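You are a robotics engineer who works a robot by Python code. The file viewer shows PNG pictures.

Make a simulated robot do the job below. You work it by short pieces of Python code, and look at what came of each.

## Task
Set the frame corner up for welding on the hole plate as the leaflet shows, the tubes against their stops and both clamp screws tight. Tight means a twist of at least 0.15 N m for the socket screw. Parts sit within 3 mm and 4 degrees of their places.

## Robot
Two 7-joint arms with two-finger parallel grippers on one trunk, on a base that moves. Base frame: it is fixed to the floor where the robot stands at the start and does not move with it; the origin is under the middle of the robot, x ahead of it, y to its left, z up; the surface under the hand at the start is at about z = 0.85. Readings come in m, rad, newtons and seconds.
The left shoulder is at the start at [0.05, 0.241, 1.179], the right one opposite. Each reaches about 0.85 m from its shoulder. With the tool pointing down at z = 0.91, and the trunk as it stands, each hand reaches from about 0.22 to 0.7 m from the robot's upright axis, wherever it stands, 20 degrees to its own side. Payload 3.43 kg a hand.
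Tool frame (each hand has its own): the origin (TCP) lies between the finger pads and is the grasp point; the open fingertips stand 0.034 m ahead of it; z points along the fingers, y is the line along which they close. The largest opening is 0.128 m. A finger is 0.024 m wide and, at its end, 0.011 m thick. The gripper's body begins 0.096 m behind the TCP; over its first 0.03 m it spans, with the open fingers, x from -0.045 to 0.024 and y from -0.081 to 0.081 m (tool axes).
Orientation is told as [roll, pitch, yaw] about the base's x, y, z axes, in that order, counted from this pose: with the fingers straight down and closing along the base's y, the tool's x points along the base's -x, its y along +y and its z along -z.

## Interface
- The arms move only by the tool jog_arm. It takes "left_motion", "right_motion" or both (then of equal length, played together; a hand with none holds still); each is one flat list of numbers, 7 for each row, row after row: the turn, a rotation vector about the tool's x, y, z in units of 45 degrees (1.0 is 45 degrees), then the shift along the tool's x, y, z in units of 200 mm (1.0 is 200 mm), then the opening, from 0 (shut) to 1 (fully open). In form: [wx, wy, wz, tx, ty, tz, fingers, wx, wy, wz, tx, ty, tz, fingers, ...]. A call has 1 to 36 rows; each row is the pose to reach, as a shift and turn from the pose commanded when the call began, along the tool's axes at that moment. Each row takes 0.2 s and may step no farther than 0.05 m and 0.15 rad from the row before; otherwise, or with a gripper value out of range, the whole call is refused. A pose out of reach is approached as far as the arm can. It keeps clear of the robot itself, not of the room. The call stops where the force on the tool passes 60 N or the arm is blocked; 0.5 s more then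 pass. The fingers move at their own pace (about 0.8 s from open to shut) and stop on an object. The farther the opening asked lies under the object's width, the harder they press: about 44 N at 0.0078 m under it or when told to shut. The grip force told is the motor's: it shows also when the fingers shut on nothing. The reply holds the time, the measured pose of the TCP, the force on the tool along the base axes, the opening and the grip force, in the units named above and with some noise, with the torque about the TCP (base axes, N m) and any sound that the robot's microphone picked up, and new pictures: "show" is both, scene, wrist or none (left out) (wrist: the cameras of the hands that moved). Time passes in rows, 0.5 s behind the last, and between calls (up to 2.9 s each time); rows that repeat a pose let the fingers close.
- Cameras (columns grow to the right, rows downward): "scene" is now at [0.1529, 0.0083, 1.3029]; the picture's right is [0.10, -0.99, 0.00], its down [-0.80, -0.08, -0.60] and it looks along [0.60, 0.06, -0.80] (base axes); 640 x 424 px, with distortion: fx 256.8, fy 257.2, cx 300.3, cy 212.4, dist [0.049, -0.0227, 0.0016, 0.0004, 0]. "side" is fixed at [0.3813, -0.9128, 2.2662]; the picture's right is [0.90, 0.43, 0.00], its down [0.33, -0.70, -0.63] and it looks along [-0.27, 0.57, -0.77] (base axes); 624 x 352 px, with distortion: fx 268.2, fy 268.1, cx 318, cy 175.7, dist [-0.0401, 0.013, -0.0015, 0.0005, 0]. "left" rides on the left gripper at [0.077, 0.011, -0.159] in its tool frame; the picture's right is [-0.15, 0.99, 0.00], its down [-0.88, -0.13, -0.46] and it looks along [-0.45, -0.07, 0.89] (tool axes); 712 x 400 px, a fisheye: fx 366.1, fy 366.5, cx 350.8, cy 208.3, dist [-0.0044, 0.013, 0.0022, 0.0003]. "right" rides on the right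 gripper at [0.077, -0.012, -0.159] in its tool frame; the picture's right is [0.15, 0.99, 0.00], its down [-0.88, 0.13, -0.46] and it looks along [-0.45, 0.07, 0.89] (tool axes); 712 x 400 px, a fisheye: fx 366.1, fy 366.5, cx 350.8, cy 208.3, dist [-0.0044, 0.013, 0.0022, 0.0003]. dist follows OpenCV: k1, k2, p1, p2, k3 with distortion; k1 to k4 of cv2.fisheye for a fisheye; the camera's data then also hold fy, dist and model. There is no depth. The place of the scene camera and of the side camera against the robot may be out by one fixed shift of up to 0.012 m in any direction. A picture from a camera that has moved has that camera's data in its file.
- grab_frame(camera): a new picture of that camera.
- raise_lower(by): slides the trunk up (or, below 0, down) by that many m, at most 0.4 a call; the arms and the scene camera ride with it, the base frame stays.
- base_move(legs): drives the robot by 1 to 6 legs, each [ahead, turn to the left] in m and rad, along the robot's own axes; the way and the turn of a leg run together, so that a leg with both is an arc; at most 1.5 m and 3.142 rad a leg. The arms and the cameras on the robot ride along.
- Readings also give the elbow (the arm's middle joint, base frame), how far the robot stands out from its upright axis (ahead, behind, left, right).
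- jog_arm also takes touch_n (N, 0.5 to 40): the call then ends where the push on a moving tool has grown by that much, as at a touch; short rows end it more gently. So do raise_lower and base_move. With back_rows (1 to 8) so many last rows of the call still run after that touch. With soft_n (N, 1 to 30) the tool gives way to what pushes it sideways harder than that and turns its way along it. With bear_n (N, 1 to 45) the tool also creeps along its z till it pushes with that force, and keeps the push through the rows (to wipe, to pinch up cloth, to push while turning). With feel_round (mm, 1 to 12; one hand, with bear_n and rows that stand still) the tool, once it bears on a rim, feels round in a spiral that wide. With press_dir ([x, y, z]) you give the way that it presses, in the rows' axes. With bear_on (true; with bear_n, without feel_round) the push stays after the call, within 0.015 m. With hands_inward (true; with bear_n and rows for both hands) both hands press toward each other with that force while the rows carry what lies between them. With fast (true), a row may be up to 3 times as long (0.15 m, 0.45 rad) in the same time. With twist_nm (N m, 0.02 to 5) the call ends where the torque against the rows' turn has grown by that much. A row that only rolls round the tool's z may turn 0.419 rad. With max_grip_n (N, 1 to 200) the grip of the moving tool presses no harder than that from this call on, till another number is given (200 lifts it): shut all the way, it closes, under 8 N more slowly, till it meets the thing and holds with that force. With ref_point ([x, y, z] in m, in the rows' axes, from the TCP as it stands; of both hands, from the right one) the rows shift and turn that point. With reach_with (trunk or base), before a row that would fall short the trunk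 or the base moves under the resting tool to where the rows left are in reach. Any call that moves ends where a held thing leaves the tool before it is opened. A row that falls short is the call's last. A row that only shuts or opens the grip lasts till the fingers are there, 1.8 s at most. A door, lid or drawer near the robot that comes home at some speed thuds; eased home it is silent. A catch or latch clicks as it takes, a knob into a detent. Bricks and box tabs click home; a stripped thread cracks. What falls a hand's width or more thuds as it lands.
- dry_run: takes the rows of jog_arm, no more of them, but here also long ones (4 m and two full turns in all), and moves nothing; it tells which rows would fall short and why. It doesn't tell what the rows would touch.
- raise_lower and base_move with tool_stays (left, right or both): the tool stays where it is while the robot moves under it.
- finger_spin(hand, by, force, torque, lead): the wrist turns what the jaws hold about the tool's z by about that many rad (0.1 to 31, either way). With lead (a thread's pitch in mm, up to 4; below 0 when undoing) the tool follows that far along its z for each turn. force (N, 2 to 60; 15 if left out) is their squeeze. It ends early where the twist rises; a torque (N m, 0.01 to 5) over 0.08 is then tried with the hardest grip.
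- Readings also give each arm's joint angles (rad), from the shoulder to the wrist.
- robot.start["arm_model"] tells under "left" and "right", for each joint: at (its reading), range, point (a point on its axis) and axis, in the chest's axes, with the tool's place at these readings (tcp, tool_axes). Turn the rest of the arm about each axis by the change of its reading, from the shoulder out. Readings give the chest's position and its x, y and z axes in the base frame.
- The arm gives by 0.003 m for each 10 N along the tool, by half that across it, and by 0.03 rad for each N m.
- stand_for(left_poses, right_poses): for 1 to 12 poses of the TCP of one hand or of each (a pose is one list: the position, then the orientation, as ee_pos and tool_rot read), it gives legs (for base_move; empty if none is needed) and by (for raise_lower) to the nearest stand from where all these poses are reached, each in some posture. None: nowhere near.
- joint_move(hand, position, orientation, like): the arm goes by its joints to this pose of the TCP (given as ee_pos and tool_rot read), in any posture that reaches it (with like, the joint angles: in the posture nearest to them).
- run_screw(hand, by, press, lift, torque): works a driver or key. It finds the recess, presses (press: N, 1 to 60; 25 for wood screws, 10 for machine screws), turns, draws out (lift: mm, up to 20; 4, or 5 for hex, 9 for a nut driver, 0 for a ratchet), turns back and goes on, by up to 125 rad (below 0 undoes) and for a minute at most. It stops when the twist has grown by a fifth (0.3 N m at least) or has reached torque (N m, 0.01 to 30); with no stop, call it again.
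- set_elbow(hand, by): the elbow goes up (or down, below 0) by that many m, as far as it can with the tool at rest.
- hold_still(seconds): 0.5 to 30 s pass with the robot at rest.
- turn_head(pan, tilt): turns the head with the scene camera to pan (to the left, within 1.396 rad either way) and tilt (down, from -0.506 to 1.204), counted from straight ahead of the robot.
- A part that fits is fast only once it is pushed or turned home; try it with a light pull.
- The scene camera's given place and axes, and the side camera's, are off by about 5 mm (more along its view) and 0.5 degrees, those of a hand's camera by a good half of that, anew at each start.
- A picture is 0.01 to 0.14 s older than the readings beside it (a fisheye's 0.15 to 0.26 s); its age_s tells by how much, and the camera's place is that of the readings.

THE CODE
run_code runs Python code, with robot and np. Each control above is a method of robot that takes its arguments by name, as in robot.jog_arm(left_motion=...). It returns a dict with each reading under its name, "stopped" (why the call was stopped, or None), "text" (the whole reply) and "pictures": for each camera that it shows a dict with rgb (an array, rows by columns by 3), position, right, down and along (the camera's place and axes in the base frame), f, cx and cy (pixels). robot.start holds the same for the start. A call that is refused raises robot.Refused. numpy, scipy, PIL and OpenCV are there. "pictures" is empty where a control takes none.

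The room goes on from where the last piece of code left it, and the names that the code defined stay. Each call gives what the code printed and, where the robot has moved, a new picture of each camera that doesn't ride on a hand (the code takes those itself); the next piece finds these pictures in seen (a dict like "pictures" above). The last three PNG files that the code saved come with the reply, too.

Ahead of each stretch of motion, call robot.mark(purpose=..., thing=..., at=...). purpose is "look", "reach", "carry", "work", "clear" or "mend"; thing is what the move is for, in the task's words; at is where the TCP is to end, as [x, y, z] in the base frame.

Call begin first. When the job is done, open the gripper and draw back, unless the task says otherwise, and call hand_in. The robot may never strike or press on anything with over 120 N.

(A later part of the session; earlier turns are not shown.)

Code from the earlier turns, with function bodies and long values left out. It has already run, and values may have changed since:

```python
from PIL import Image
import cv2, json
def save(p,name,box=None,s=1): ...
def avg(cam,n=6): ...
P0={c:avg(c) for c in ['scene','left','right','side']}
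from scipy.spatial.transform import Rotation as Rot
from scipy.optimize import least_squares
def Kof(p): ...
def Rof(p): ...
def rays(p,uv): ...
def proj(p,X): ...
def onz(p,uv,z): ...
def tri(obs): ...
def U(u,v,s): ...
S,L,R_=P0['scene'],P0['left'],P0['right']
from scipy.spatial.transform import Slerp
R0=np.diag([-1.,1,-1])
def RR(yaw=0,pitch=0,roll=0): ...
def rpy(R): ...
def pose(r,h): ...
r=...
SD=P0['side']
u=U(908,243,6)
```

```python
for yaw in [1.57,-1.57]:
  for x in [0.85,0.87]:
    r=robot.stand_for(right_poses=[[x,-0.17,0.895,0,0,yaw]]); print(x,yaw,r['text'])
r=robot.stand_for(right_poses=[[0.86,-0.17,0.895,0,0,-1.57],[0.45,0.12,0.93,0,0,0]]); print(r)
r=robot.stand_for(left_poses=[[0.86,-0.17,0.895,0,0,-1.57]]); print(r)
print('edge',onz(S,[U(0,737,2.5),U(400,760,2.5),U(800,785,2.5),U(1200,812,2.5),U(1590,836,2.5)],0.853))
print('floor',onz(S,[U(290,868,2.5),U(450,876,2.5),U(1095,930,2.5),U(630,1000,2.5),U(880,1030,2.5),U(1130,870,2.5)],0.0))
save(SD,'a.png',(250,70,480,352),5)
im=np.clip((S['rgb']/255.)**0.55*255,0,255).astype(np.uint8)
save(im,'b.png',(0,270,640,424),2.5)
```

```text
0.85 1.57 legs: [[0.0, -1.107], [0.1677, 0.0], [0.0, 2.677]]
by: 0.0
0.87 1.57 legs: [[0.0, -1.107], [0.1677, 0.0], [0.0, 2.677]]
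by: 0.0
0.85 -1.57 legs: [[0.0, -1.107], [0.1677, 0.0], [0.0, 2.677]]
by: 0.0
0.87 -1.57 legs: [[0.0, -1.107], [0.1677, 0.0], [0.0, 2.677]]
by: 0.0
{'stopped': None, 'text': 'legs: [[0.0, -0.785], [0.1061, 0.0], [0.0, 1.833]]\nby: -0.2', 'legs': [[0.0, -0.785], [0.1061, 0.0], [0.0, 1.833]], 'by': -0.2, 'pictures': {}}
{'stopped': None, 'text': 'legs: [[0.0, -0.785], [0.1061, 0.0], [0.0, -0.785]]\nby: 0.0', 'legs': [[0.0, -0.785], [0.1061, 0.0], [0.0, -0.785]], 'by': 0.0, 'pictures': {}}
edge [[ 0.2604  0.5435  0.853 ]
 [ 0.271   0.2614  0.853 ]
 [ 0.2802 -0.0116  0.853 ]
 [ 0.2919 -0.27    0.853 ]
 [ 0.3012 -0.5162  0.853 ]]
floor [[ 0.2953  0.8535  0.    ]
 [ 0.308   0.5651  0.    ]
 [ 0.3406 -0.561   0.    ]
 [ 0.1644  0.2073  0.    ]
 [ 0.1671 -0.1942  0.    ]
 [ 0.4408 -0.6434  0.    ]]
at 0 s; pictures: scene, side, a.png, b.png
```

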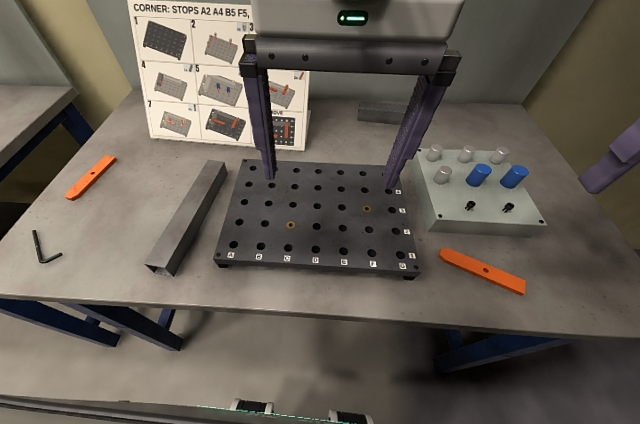

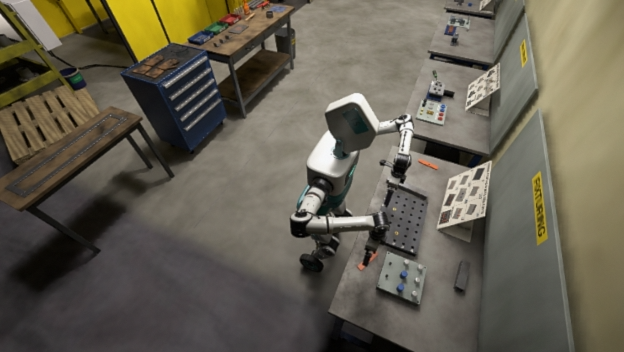

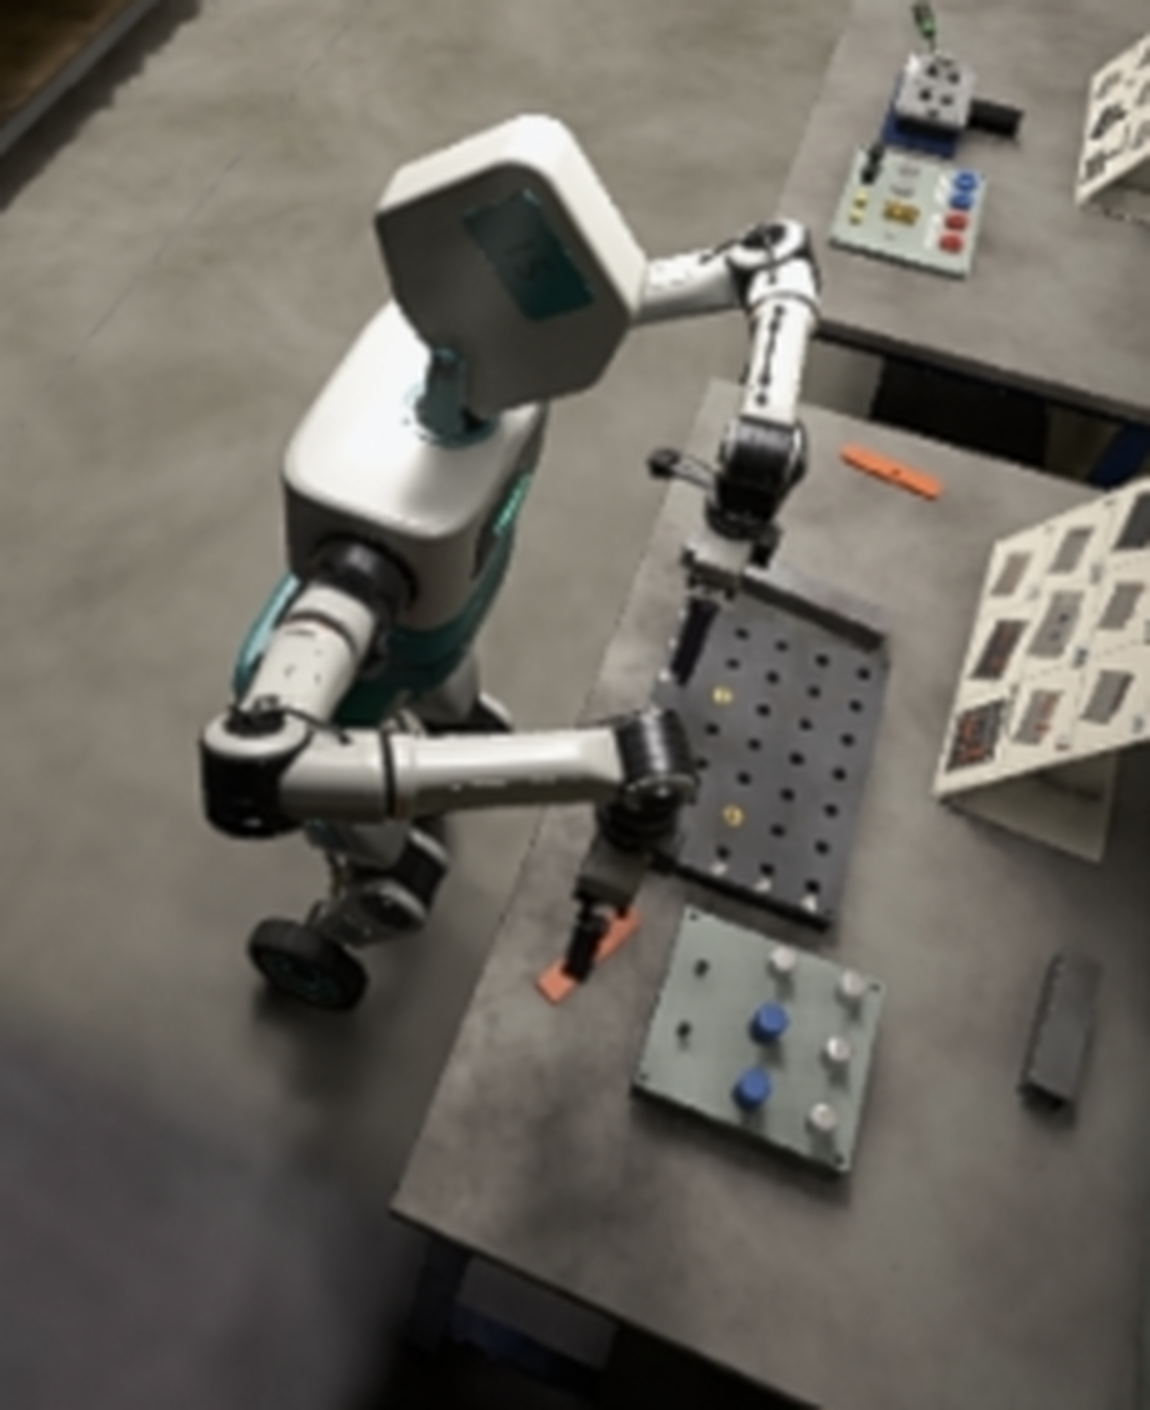

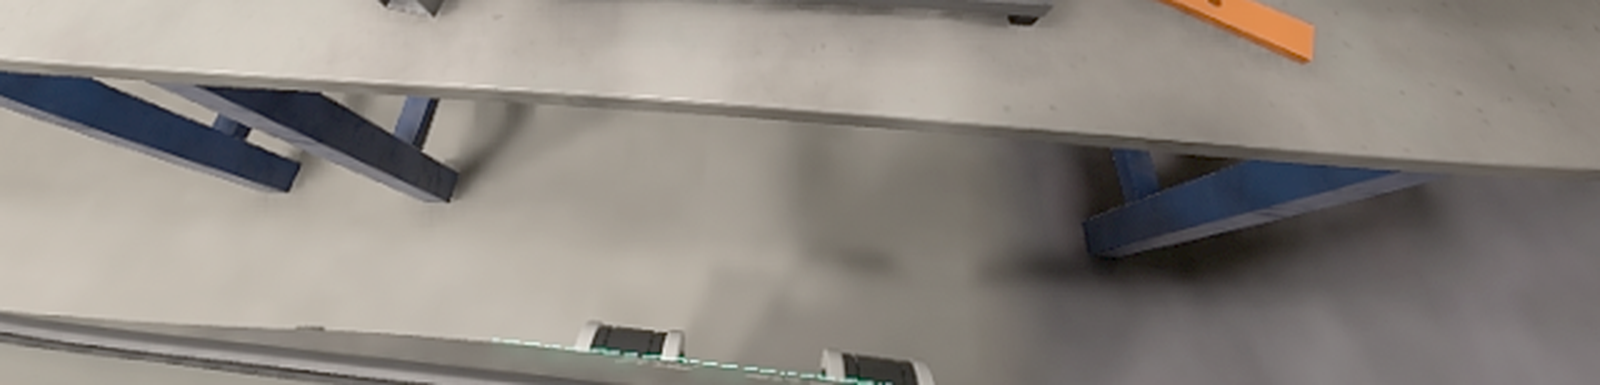

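```python
CMD={h:pose(robot.start,h) for h in ['left','right']}
CMD['left']=(np.array([0.3726,-0.0087,1.1152]),RR()); CMD['right']=(np.array([0.379,-0.363,1.1211]),RR())
GR={'left':1.0,'right':1.0}
LAST=robot.start
def plan(h,wps,v=0.04,w=0.12,n=None,blend=0.03,ease=True):
    """wps: list of (pos,R or None,opening in m or None). returns list of (p,R,g) rows"""
    p0,Rc=CMD[h]; pts=[p0];Rs=[Rc];gs=[GR[h]]
    for p,R,g in wps:
        pts.append(np.array(p,float));Rs.append(Rs[-1] if R is None else R);gs.append(gs[-1] if g is None else g/0.128)
    d=[max(np.linalg.norm(pts[i+1]-pts[i])/v,Rot.from_matrix(Rs[i].T@Rs[i+1]).magnitude()/w,1e-3) for i in range(len(wps))]
    s=np.r_[0,np.cumsum(d)]; T=s[-1]
    ss=np.linspace(0,T,600)
    Pp=np.array([np.interp(ss,s,np.array(pts)[:,k]) for k in range(3)]).T
    Q=Slerp(s,Rot.from_matrix(np.array(Rs)))(np.clip(ss,0,T)).as_quat()
    for i in range(1,len(Q)):
        if Q[i]@Q[i-1]<0:Q[i]*=-1
    G=np.interp(ss,s,gs)
    if blend>0 and len(wps)>1:
        k=int(min(250,blend/v/T*600))
        def sm(A):
            B=np.r_[2*A[0]-A[k:0:-1],A,2*A[-1]-A[-2:-k-2:-1]]
            return np.array([np.convolve(B[:,j],np.ones(2*k+1)/(2*k+1),'valid') for j in range(A.shape[1])]).T
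        if k>0: Pp=sm(Pp);Q=sm(Q)
    if n is None: n=int(np.ceil(T+(2 if ease and T>1 else 0)))
    n=max(n,1)
    vel=np.ones(n)
    if ease and n>=5: vel[:2]=[.35,.75];vel[-2:]=[.65,.25]
    elif ease and n>=3: vel[0]=.6;vel[-1]=.4
    t=np.cumsum(vel)/vel.sum()*T
    out=[]
    for x in t:
        f=lambda A:np.array([np.interp(x,ss,A[:,j]) for j in range(A.shape[1])])
        out.append((f(Pp),Rot.from_quat(f(Q)).as_matrix(),float(np.clip(np.interp(x,ss,G),0,1))))
    out[-1]=(pts[-1],Rs[-1],gs[-1])
    return out
def flat(h,rows):
    p0,Rc=CMD[h];o=[]
    for p,R,g in rows:
        o+=list(Rot.from_matrix(Rc.T@R).as_rotvec()/(np.pi/4))+list(Rc.T@(p-p0)/0.2)+[g]
    return [float(x) for x in o]
def rep(r,hs):
    print('t',r.get('time_s'),'stopped',r['stopped'])
    for h in hs:
        print(' ',h,'pos',r[h+'_ee_pos'],'rot',r[h+'_tool_rot'],'F',r[h+'_force'],'M',r[h+'_moment'],'w',r[h+'_width'],'gf',r[h+'_grasp_force'],'\n    q',r[h+'_joint angles'],'cmd',CMD[h][0])
    known=('left_','right_','time_s','trunk travel','robot x','stands out','chest ','head pan')
    for l in r['text'].split('\n'):
        if not l.startswith(known): print('  |',l)
def run(left=None,right=None,**kw):
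    global LAST
    rows={h:x for h,x in (('left',left),('right',right)) if x}
    r=robot.jog_arm(**{h+'_motion':flat(h,x) for h,x in rows.items()},**kw)
    for h,x in rows.items():
        if r['stopped'] or 'bear_n' in kw or 'soft_n' in kw: CMD[h]=pose(r,h)
        else: CMD[h]=(x[-1][0],x[-1][1])
        GR[h]=x[-1][2]
    LAST=r; rep(r,rows); return r
def dry(left=None,right=None):
    rows={h:x for h,x in (('left',left),('right',right)) if x}
    print('dry:',robot.dry_run(**{h+'_motion':flat(h,x) for h,x in rows.items()})['text'])
def both(wl,wr,**kw):
    n=max(len(plan('left',wl,**kw)),len(plan('right',wr,**kw)))
    return dict(left=plan('left',wl,n=n,**kw),right=plan('right',wr,n=n,**kw))
D=np.pi/180
m=both([((0.42,0.37,1.09),RR(-5*D),0.075)],[((0.572,-0.256,1.02),RR(-10*D),0.05)])
dry(**m); print(len(m['left']))
```

```text
dry: right hand would fall short: row 12 (row 12: joint 1, 2 at its end (1 is at the shoulder); short by 0.006 m and 0.0 rad; another posture of the arm reaches the last pose; with reach_with the robot looks for a place from which the rows are in reach)
12
at 0 s; pictures: scene, side
```

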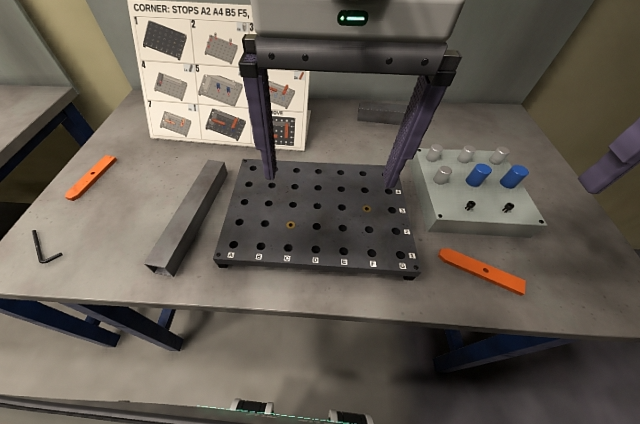

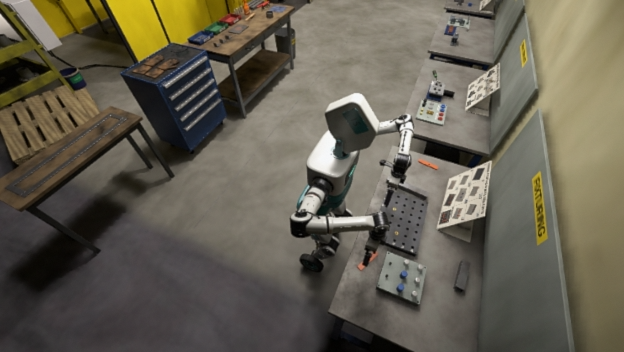

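```python
AM=robot.start['arm_model']
def fk(h,q,chest=np.array([0,0,1.1791]),hd=0,full=False):
    m=AM[h];Rt=np.eye(3);t=np.zeros(3);pts=[]
    for i in range(7):
        a=np.array(m['axis'][i]);a=a/np.linalg.norm(a);p=np.array(m['point'][i])
        pts.append(Rt@p+t)
        Ri=Rot.from_rotvec(a*(q[i]-m['at'][i])).as_matrix()
        t=t+Rt@(p-Ri@p);Rt=Rt@Ri
    Rz=Rot.from_euler('z',hd).as_matrix()
    p=Rz@(Rt@np.array(m['tcp'])+t)+chest;Rr=Rz@Rt@np.array(m['tool_axes']).T
    return (p,Rr,np.array(pts)@Rz.T+chest) if full else (p,Rr)
def ik(h,p,R,q0,wq=0.003,**kw):
    lo,hi=np.array(AM[h]['range']).T
    q0=np.clip(q0,lo+.02,hi-.02)
    def f(q):
        a,b=fk(h,q,**kw);return np.r_[a-p,0.3*Rot.from_matrix(b.T@R).as_rotvec(),wq*(q-q0)]
    s=least_squares(f,q0,bounds=(lo+.01,hi-.01))
    return s.x,np.linalg.norm(s.fun[:6])
rng=np.random.default_rng(0)
lo,hi=np.array(AM['right']['range']).T
sol=[]
for i in range(40):
    q,e=ik('right',np.array([0.572,-0.256,1.02]),RR(0),rng.uniform(lo,hi),wq=1e-4)
    if e<1e-3: sol.append(q)
for q in sorted(sol,key=lambda q:(q[5]>0,q[0])): print(np.round(q,2),np.round(fk('right',q,full=True)[2][3],2))
```

```text
[ 1.38  0.52 -0.93  1.19  1.19 -2.    0.53] [ 0.32 -0.38  1.14]
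[ 1.38  0.52 -0.93  1.19  1.19 -2.    0.53] [ 0.32 -0.38  1.14]
[ 1.38  0.52 -0.93  1.19  1.19 -2.    0.53] [ 0.32 -0.38  1.14]
[ 1.38  0.52 -0.93  1.19  1.19 -2.    0.53] [ 0.32 -0.38  1.14]
[ 1.62  0.6  -1.4   1.19  1.53 -1.77  0.58] [ 0.32 -0.4   1.2 ]
[ 1.77  0.61 -1.67  1.19  1.72 -1.65  0.58] [ 0.31 -0.4   1.23]
[ 2.13 -0.39  2.39  1.19 -2.29 -1.3  -0.47] [ 0.3  -0.14  1.32]
[ 2.13 -0.39  2.4   1.19 -2.29 -1.3  -0.47] [ 0.3  -0.14  1.32]
[ 2.19 -0.32  2.56  1.19 -2.45 -1.24 -0.4 ] [ 0.3  -0.15  1.34]
[ 1.53  0.58 -1.22  1.19 -1.73  1.86 -2.57] [ 0.32 -0.4   1.17]
[ 1.81  0.61 -1.73  1.19 -1.38  1.62 -2.57] [ 0.31 -0.4   1.24]
[ 2.13 -0.39  2.39  1.19  0.85  1.3   2.67] [ 0.3  -0.14  1.32]
[ 2.13 -0.39  2.39  1.19  0.85  1.3   2.67] [ 0.3  -0.14  1.32]
[ 2.13 -0.39  2.39  1.19  0.85  1.3   2.67] [ 0.3  -0.14  1.32]
[ 2.18 -0.34  2.51  1.19  0.73  1.25  2.72] [ 0.3  -0.15  1.34]
[ 2.19 -0.32  2.56  1.19  0.69  1.24  2.74] [ 0.3  -0.15  1.34]
at 0 s; pictures: none, as the robot has not moved
```

```python
q0=np.array(AM['right']['at'])
for like in [[1.9,0.6,-1.9,1.19,1.85,-1.55,0.55],[1.9,0.6,-1.9,1.19,-1.28,1.55,-2.57]]:
    q1,e=ik('right',np.array([0.572,-0.256,1.02]),RR(-10*D),np.array(like));print(np.round(q1,2),e)
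    for t in np.linspace(0,1,9):
        p,R,pts=fk('right',q0+(q1-q0)*t,full=True);print('  ',p,R[:,2],'elbow',pts[3])
```

```text
[ 1.9   0.59 -1.9   1.19  1.88 -1.54  0.73] 8.73813087025824e-06
   [ 0.379  -0.363   1.1211] [-0.0003  0.0006 -1.    ] elbow [ 0.1091 -0.4953  1.3477]
   [ 0.4347 -0.3309  1.1614] [ 0.3261  0.5706 -0.7537] elbow [ 0.0661 -0.5271  1.2994]
   [ 0.5076 -0.3662  1.2381] [ 0.6727  0.709  -0.2115] elbow [ 0.0526 -0.5461  1.2386]
   [ 0.5772 -0.4543  1.2638] [0.8858 0.4326 0.1683] elbow [ 0.0707 -0.5511  1.1805]
   [ 0.647  -0.5099  1.2023] [0.9867 0.1027 0.1257] elbow [ 0.1154 -0.5423  1.1397]
   [ 0.702  -0.4748  1.0986] [ 0.9753  0.0069 -0.2207] elbow [ 0.1754 -0.5205  1.1267]
   [ 0.7075 -0.3776  1.0158] [ 0.7802  0.0938 -0.6184] elbow [ 0.2362 -0.4875  1.1453]
   [ 0.6549 -0.2914  0.9863] [ 0.4129  0.1279 -0.9017] elbow [ 0.2835 -0.4456  1.1924]
   [ 0.572 -0.256  1.02 ] [-0.  0. -1.] elbow [ 0.3065 -0.3971  1.2591]
[ 1.9   0.59 -1.9   1.19 -1.26  1.54 -2.42] 7.736457810847144e-06
   [ 0.379  -0.363   1.1211] [-0.0003  0.0006 -1.    ] elbow [ 0.1091 -0.4953  1.3477]
   [ 0.3753 -0.4282  1.1069] [ 0.0743  0.1582 -0.9846] elbow [ 0.0661 -0.5271  1.2994]
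   [ 0.3776 -0.457   1.0666] [ 0.1217  0.3246 -0.938 ] elbow [ 0.0526 -0.5461  1.2385]
   [ 0.3967 -0.4453  1.0177] [ 0.1204  0.4711 -0.8738] elbow [ 0.0707 -0.5511  1.1804]
   [ 0.4295 -0.4007  0.9783] [ 0.0643  0.5653 -0.8224] elbow [ 0.1155 -0.5423  1.1397]
   [ 0.4661 -0.3403  0.9577] [-0.0252  0.5763 -0.8168] elbow [ 0.1755 -0.5205  1.1267]
   [ 0.5001 -0.2854  0.9563] [-0.0987  0.4837 -0.8697] elbow [ 0.2363 -0.4875  1.1454]
   [ 0.5338 -0.2543  0.974 ] [-0.1002  0.2847 -0.9534] elbow [ 0.2836 -0.4455  1.1926]
   [ 0.572 -0.256  1.02 ] [-0.  0. -1.] elbow [ 0.3064 -0.397   1.2595]
at 0 s; pictures: none, as the robot has not moved
```

```python
robot.mark(purpose='reach',thing='long tube (and freeing the view of the leaflet)',at=[0.42,0.37,1.09])
r=run(left=plan('left',[((0.42,0.37,1.09),RR(-5*D),0.075)]))
robot.mark(purpose='reach',thing='stop pin',at=[0.572,-0.256,1.05])
try:
    r=robot.joint_move(hand='right',position=[0.572,-0.256,1.05],orientation=[0,0,-10*D],like=[1.95,0.58,-1.9,1.19,1.85,-1.6,0.73])
    CMD['right']=(np.array([0.572,-0.256,1.05]),RR(-10*D));LAST=r;rep(r,['right'])
except robot.Refused as e: print('refused',e)
P1={c:avg(c) for c in ['scene','left','right']};P1['r']=LAST
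save(P1['scene'],'a.png',(120,0,320,160),7)
save(P1['left'],'l.png',s=2);save(P1['right'],'r.png',s=2)
print(LAST['text'])
```

```text
t 3.5 stopped None
  left pos [0.4208, 0.3703, 1.09] rot [0.006, -0.005, -0.086] F [0.7, 0.2, -0.5] M [0.0, -0.02, 0.02] w 0.0749 gf 0.4 
    q [2.012, 1.173, -1.644, 1.759, 1.801, -1.864, 0.529] cmd [0.42 0.37 1.09]
  | left joints allow a turn about the tool's z of: [3.491, -2.443]
t 8.8 stopped None
  right pos [0.5717, -0.2559, 1.0515] rot [0.002, -0.001, -0.171] F [0.1, -1.1, 0.9] M [-0.01, 0.04, 0.01] w 0.1281 gf 0.0 
    q [1.89, 0.585, -1.791, 1.154, 1.829, -1.644, 0.721] cmd [ 0.572 -0.256  1.05 ]
time_s: 8.8
left_ee_pos: [0.4208, 0.3702, 1.0901]
left_tool_rot: [0.006, -0.005, -0.086]
left_force: [-0.3, -0.3, -0.5]
left_moment: [0.01, 0.01, 0.01]
left_width: 0.0752
left_grasp_force: 0.1
left_joint angles: [2.009, 1.175, -1.646, 1.763, 1.799, -1.859, 0.529]
left_elbow: [0.1756, 0.5193, 1.2387]
right_ee_pos: [0.5717, -0.2559, 1.0515]
right_tool_rot: [0.002, -0.001, -0.171]
right_force: [0.1, -1.1, 0.9]
right_moment: [-0.01, 0.04, 0.01]
right_width: 0.1281
right_grasp_force: 0.0
right_joint angles: [1.89, 0.585, -1.791, 1.154, 1.829, -1.644, 0.721]
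right_elbow: [0.309, -0.3947, 1.2622]
trunk travel left (down, up): [-0.35, 0.051]
robot x, y, heading: [0.0006, 0.0002, 0.001]
stands out: [0.619, 0.28, 0.582, 0.463]
chest position: [0.0001, -0.001, 1.1796]
chest axes: [[1.0, 0.0, 0.0], [0.0, 1.0, 0.0002], [0.0, -0.0002, 1.0]]
head pan, tilt: [0.099, 0.929]
at 9 s; pictures: scene, side, a.png, l.png, r.png
```

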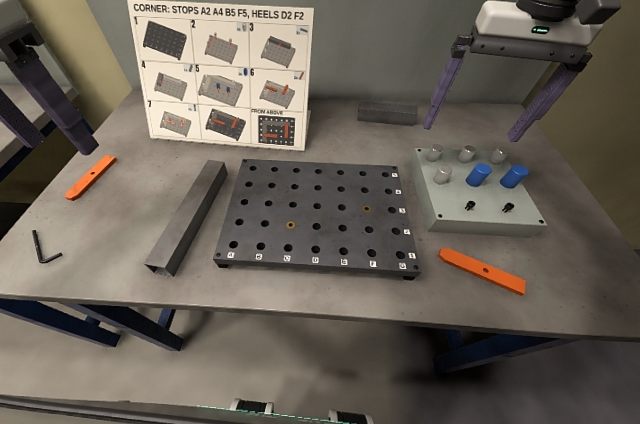

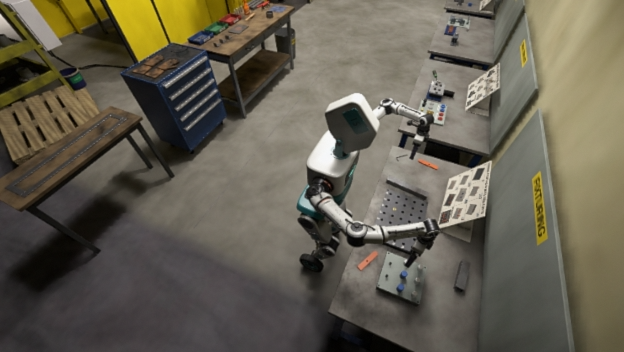

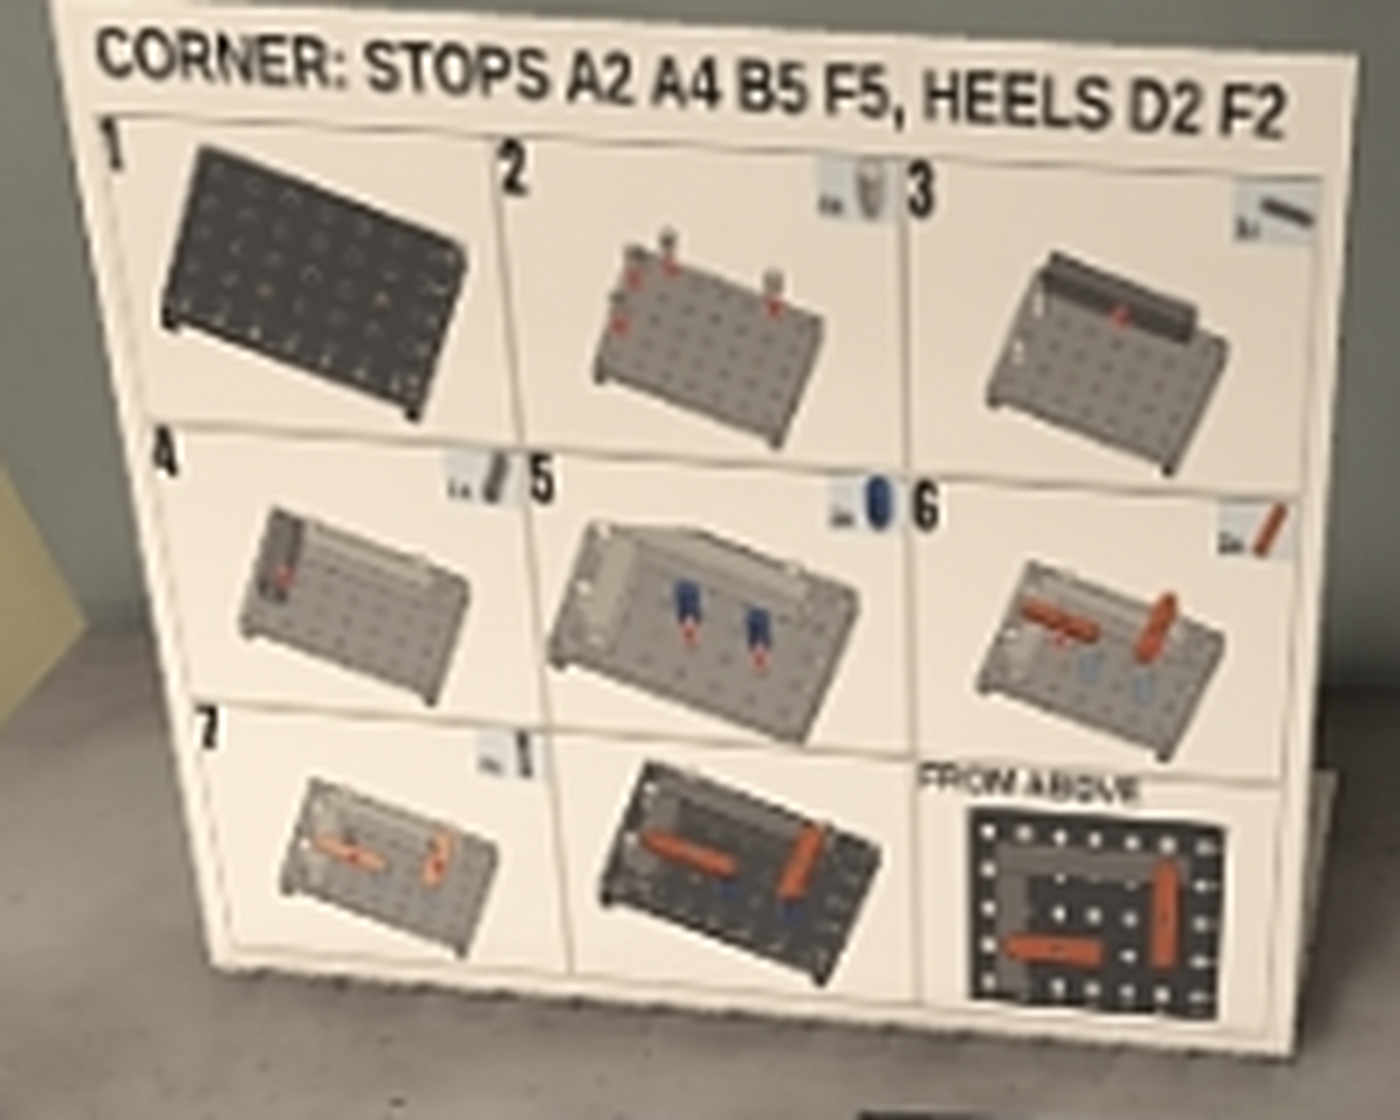

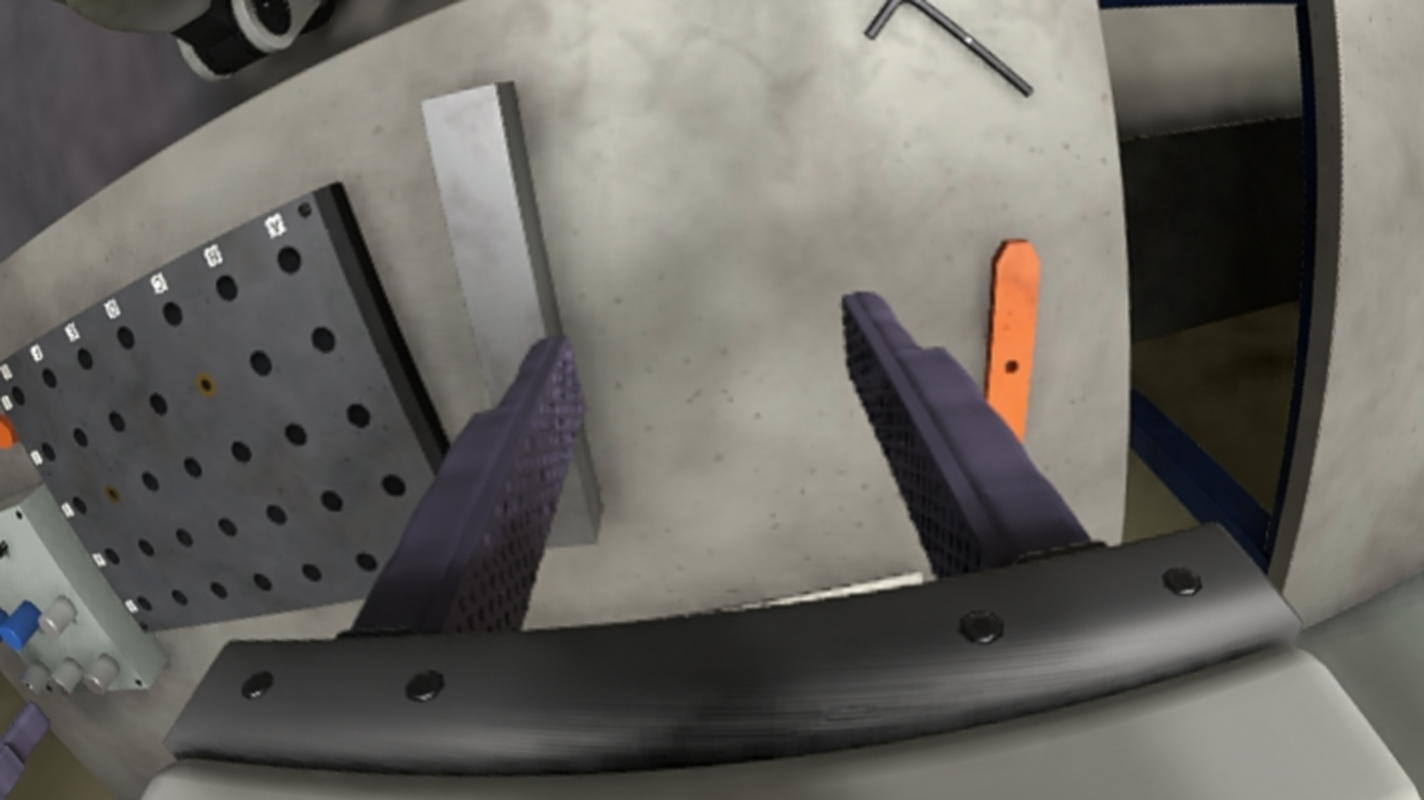

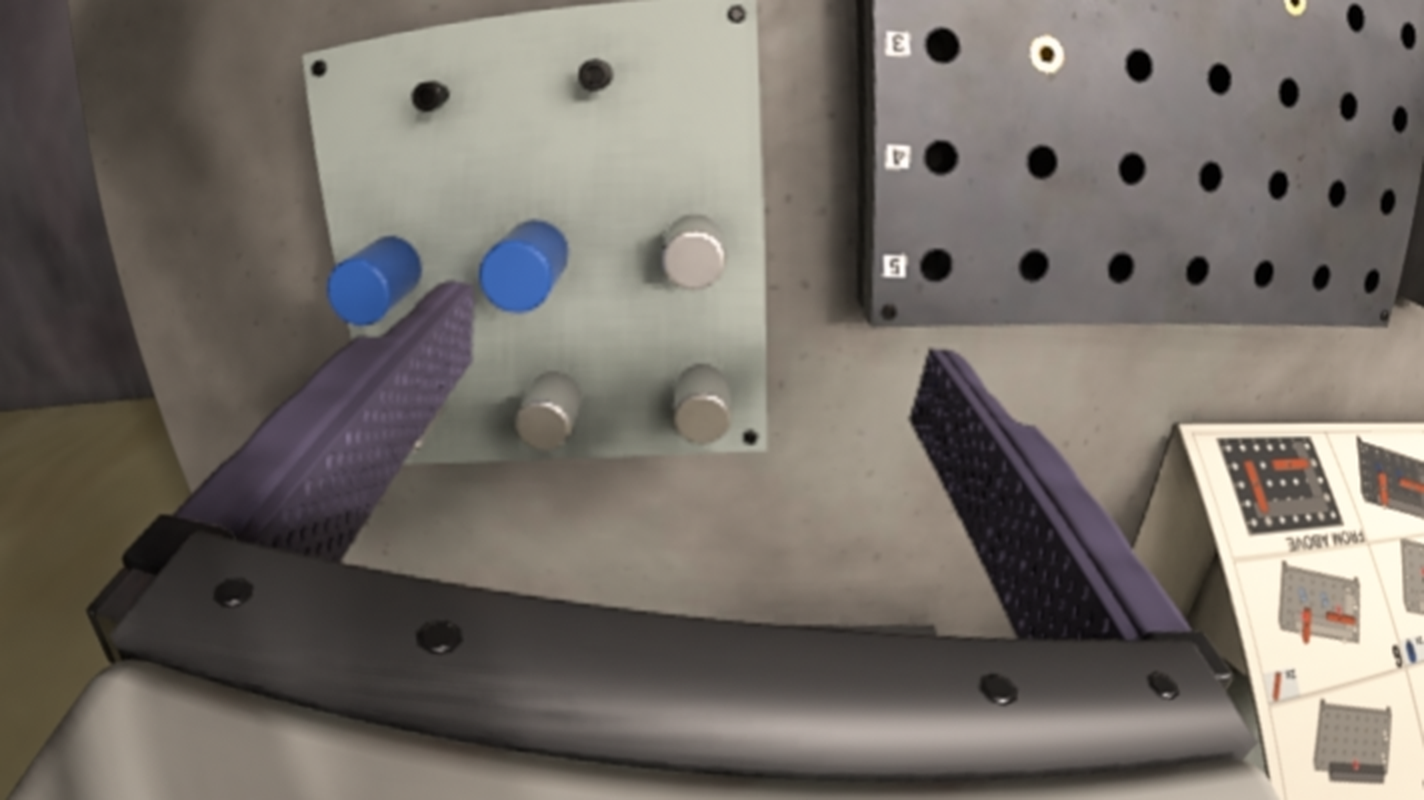

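```python
from scipy.ndimage import map_coordinates, gaussian_filter1d
P0['r']=robot.start
def camrel(PP,h):
    p,R=pose(PP['r'],h);c=PP[h];return R.T@(c['position']-p),R.T@Rof(c)
for h in ['left','right']:
    a=camrel(P0,h);b=camrel(P1,h);print(h,a[0],b[0],Rot.from_matrix(a[1].T@b[1]).as_rotvec())
PL=np.array([0.3745,0.1515,0.890,1.9*D])   # A1 x,y, top z, yaw
def hole(n,pl=None):
    pl=PL if pl is None else pl
    i='ABCDEFG'.index(n[0]);j=int(n[1])-1
    return pxy(j*0.05,-i*0.05,0,pl)
def pxy(a,b,z=0,pl=None):
    pl=PL if pl is None else pl
    c,s=np.cos(pl[3]),np.sin(pl[3]);return np.array([pl[0]+c*a-s*b,pl[1]+s*a+c*b,pl[2]+z])
def toplate(X):
    c,s=np.cos(PL[3]),np.sin(PL[3]);d=np.array(X)-PL[:3];return np.array([c*d[...,0]+s*d[...,1],-s*d[...,0]+c*d[...,1],d[...,2]]).T
HN=[a+b for a in 'ABCDEFG' for b in '12345']
def samp(p,img,X):
    uv=proj(p,X.reshape(-1,3));H,W=img.shape
    ok=(uv[:,0]>1)&(uv[:,0]<W-2)&(uv[:,1]>1)&(uv[:,1]<H-2)
    return map_coordinates(img,[uv[:,1],uv[:,0]],order=1,mode='nearest').reshape(X.shape[:-1]),ok.reshape(X.shape[:-1])
def gray(p): return p['rgb'].astype(float).mean(2)
def circ(p,img,C,r,pol=1,win=0.004,ang=None,it=3,fixr=False):
    """pol=1: brighter outside"""
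    C=np.array(C,float);ang=np.linspace(0,2*np.pi,48,endpoint=False) if ang is None else ang
    dirs=np.c_[np.cos(ang),np.sin(ang),0*ang];rr=r
    for k in range(it):
        t=np.linspace(max(rr-win,0.0003),rr+win,61)
        v,ok=samp(p,img,C+dirs[:,None,:]*t[None,:,None])
        if ok.mean()<0.98: return None
        g=gaussian_filter1d(v,3,axis=1,order=1,mode='nearest');g=g*pol if pol else abs(g)
        i=g.argmax(1);gm=g.max(1)
        wgt=np.clip(g-0.6*gm[:,None],0,None)*(abs(np.arange(61)[None]-i[:,None])<12);te=(wgt*t).sum(1)/(wgt.sum(1)+1e-9)
        E=C[:2]+dirs[:,:2]*te[:,None]
        s=least_squares(lambda x:(np.linalg.norm(E-x[:2],axis=1)-(r if fixr else x[2]))*1e3,[C[0],C[1],rr],loss='cauchy',f_scale=0.3)
        C[:2]=s.x[:2];rr=r if fixr else s.x[2];win=max(win*0.7,0.002)
        if not 0.5*r<rr<1.6*r: return None
    return C,rr,float(np.sqrt(np.mean(s.fun**2))),float(np.median(gm))
CORR={c:np.zeros(6) for c in ['left','right','scene']}
def cor(p,cam,x=None,e=None):
    x=CORR[cam] if x is None else x
    R=Rof(p);q=dict(p);q['position']=p['position']+R@x[:3];R=R@Rot.from_rotvec(x[3:]).as_matrix()
    e=p.get('e') if e is None else e
    if e is not None:
        q['position']=q['position']+e[:3];R=Rot.from_rotvec(e[3:]).as_matrix()@R
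    q['right'],q['down'],q['along']=R.T;q.pop('e',None);return q
def detect(p,cam,skip=(),show=None,off=np.zeros(3)):
    q=cor(p,cam);img=gray(p);o={}
    for n in HN:
        if n in skip or n in('C2','F3'): continue
        X=hole(n)+off
        if (X-q['position'])@q['along']<0.05: continue
        c=circ(q,img,X,0.008,1,0.0055)
        if c and c[2]<0.45 and 0.0070<c[1]<0.0090 and np.linalg.norm(c[0]-X)<0.007: o[n]=(proj(q,c[0])[0],c[1],c[2])
    return {n:v[0] for n,v in o.items()},np.median([v[1] for v in o.values()]) if o else 0
OBS=[]
for PP in (P0,P1):
    for c in ['scene','left','right']:
        if PP is P0 and c=='scene': continue
        o,rad=detect(PP[c],c);print(c,len(o),rad,sorted(o));OBS.append(dict(p=PP[c],cam=c,holes=o,pts={}))
```

```text
left [ 0.0765  0.0112 -0.1605] [ 0.0767  0.0134 -0.1602] [-0.0001 -0.0013  0.    ]
right [ 0.0765 -0.0091 -0.1586] [ 0.0764 -0.0108 -0.1571] [ 0.0013 -0.0021  0.0002]
left 28 0.007819061784821427 ['A1', 'A2', 'B1', 'B2', 'B3', 'B4', 'B5', 'C1', 'C3', 'C4', 'C5', 'D1', 'D2', 'D3', 'D4', 'D5', 'E1', 'E2', 'E3', 'E4', 'E5', 'F1', 'F2', 'F4', 'F5', 'G1', 'G4', 'G5']
right 12 0.007374440741263694 ['B1', 'C1', 'D1', 'D2', 'E1', 'E2', 'E3', 'F1', 'F2', 'G1', 'G2', 'G5']
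scene 20 0.00779551469004021 ['A1', 'A2', 'A3', 'B1', 'B2', 'B3', 'C1', 'C3', 'D1', 'D2', 'D3', 'E1', 'E2', 'E5', 'F1', 'F2', 'G1', 'G2', 'G3', 'G4']
left 6 0.007929327111544135 ['A1', 'A2', 'A3', 'B1', 'B2', 'C1']
right 19 0.007629161694772819 ['A3', 'A4', 'A5', 'B3', 'B4', 'B5', 'C3', 'C4', 'C5', 'D3', 'D4', 'D5', 'E3', 'E4', 'E5', 'F4', 'F5', 'G3', 'G4']
at 9 s; pictures: none, as the robot has not moved
```

```python
HE={}
for h in ['left','right']:
    a=camrel(P0,h);b=camrel(P1,h)
    HE[h]=((a[0]+b[0])/2,Rot.from_matrix([a[1],b[1]]).mean().as_matrix())
def eecam(p,h,r):
    t,R=pose(r,h);q=dict(p);q['given']=(p['position'],Rof(p));q['position']=t+R@HE[h][0];q['right'],q['down'],q['along']=(R@HE[h][1]).T;q['tcp']=(t,R);return q
for PP in (P0,P1):
    for h in ['left','right']: PP[h]=eecam(PP[h],h,PP['r'])
OBS=[]
for PP in (P0,P1):
    for c in ['scene','left','right']:
        if PP is P0 and c=='scene': continue
        o,rad=detect(PP[c],c);OBS.append(dict(p=PP[c],cam=c,holes=o,pts={}))
PTS={}
def BA(verbose=True,obs=None,sp=0.0003,sr=0.0008):
    global PL
    obs=OBS if obs is None else obs
    cams=['left','right','scene'];names=sorted(PTS)
    x0=np.r_[PL,np.concatenate([CORR[c] for c in cams]),np.concatenate([o['p'].get('e',np.zeros(6)) for o in obs]),np.array([PTS[n] for n in names]).ravel()]
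    k1=22;k2=k1+6*len(obs)
    def f(x,split=False):
        res=[];pl=x[:4];pts=dict(zip(names,x[k2:].reshape(-1,3)))
        for i,o in enumerate(obs):
            ci=cams.index(o['cam']);q=cor(o['p'],o['cam'],x[4+6*ci:10+6*ci],x[k1+6*i:k1+6*i+6])
            X=[hole(n,pl) for n in o['holes']]+[pts[n] for n in o['pts']];uv=list(o['holes'].values())+list(o['pts'].values())
            res.append(((proj(q,X)-np.array(uv))/0.25).ravel() if X else np.zeros(0))
        if split: return res
        for ci,c in enumerate(cams):
            s=[.003]*3+[.006]*3 if c!='scene' else [.008]*3+[.01]*3
            res.append(x[4+6*ci:10+6*ci]/np.array(s))
        for i,o in enumerate(obs):
            k=o.get('loose',1)
            res.append(x[k1+6*i:k1+6*i+6]/np.array([sp*k]*3+[sr*k]*3))
        return np.concatenate(res)
    s=least_squares(f,x0,x_scale=0.001,loss='soft_l1',f_scale=2,max_nfev=25);x=s.x
    PL=x[:4].copy()
    for ci,c in enumerate(cams): CORR[c]=x[4+6*ci:10+6*ci].copy()
    for i,o in enumerate(obs): o['p']['e']=x[k1+6*i:k1+6*i+6].copy()
    for n,X in zip(names,x[k2:].reshape(-1,3)): PTS[n]=X.copy()
    if verbose:
        sd=np.sqrt(np.diag(np.linalg.pinv(s.jac.T@s.jac)))
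        print('PL',PL,'sd',sd[:4])
        for ci,c in enumerate(cams): print(c,CORR[c],'sd',sd[4+6*ci:10+6*ci])
        for o,rs in zip(obs,f(x,True)): print(o['cam'],len(o['holes']),len(o['pts']),'rms px %.2f'%(np.sqrt(np.mean(rs**2))*.25),np.round(o['p']['e']*1e3,1))
        for n in names: print(n,PTS[n])
BA(False)
for o in OBS: o['holes'],_=detect(o['p'],o['cam'])
BA()
```

```text
PL [0.3739 0.1471 0.8936 0.0247] sd [0.002  0.0019 0.0021 0.0015]
left [-0.0019  0.0007  0.0008  0.0037 -0.0022  0.006 ] sd [0.002  0.002  0.0021 0.0013 0.0011 0.0014]
right [ 0.     -0.0005 -0.0001 -0.0043  0.0009 -0.0006] sd [0.0019 0.0019 0.002  0.0017 0.0015 0.0016]
scene [ 0.0027 -0.0004 -0.0036 -0.0029  0.0085  0.0047] sd [0.0024 0.0024 0.0021 0.003  0.003  0.0018]
left 29 0 rms px 0.09 [ 0.1 -0.3 -0.  -0.3 -0.4 -0.3]
right 12 0 rms px 0.07 [ 0.1  0.1  0.2  1.  -0.4 -0.4]
scene 22 0 rms px 0.07 [-0.  -0.   0.  -0.   0.  -0.1]
left 23 0 rms px 0.08 [-0.1  0.2  0.   0.4  0.4  0.2]
right 21 0 rms px 0.05 [-0.1 -0.1 -0.2 -0.9  0.4  0.4]
at 9 s; pictures: none, as the robot has not moved
```

```python
from PIL import ImageDraw
def view(p,box,s,marks=(),gamma=1.0,lines=(),grid=0):
    a=p['rgb']
    if gamma!=1: a=np.clip((a/255.)**gamma*255,0,255).astype(np.uint8)
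    im=Image.fromarray(a).crop(box);im=im.resize((int(im.width*s),int(im.height*s)),Image.BICUBIC);d=ImageDraw.Draw(im)
    T=lambda uv:((uv[0]-box[0]+.5)*s-.5,(uv[1]-box[1]+.5)*s-.5)
    for X in marks:
        u,v=T(proj(p,X)[0]);d.line([u-5,v,u+5,v],fill=(255,0,0));d.line([u,v-5,u,v+5],fill=(255,0,0))
    for Ln in lines:
        d.line([T(uv) for uv in proj(p,Ln)],fill=(0,255,0))
    return im
def cat(ims,name,vert=False):
    W=max(i.width for i in ims) if vert else sum(i.width for i in ims);H=sum(i.height for i in ims) if vert else max(i.height for i in ims)
    o=Image.new('RGB',(W,H));k=0
    for i in ims:
        o.paste(i,(0,k) if vert else (k,0));k+=i.height if vert else i.width
    if name:o.save(name)
    return o
def tipviews(p,h,w):
    q=cor(p,h,e=np.zeros(6));t,R=p['tcp'];ims=[]
    for sg in (-1,1):
        M=[t+R@np.array([x,sg*w/2,0.034]) for x in (-.012,-.006,0,.006,.012)]
        u,v=proj(q,M[2])[0].astype(int)
        ims.append(view(q,(u-30,v-30,u+30,v+40),11,M,0.6))
    return ims
cat(tipviews(P1['right'],'right',0.128),'a.png')
cat(tipviews(P0['left'],'left',0.128),'b.png')
cat(tipviews(P1['left'],'left',0.075),'c.png')
```

```text
at 9 s; pictures: a.png, b.png, c.png
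```

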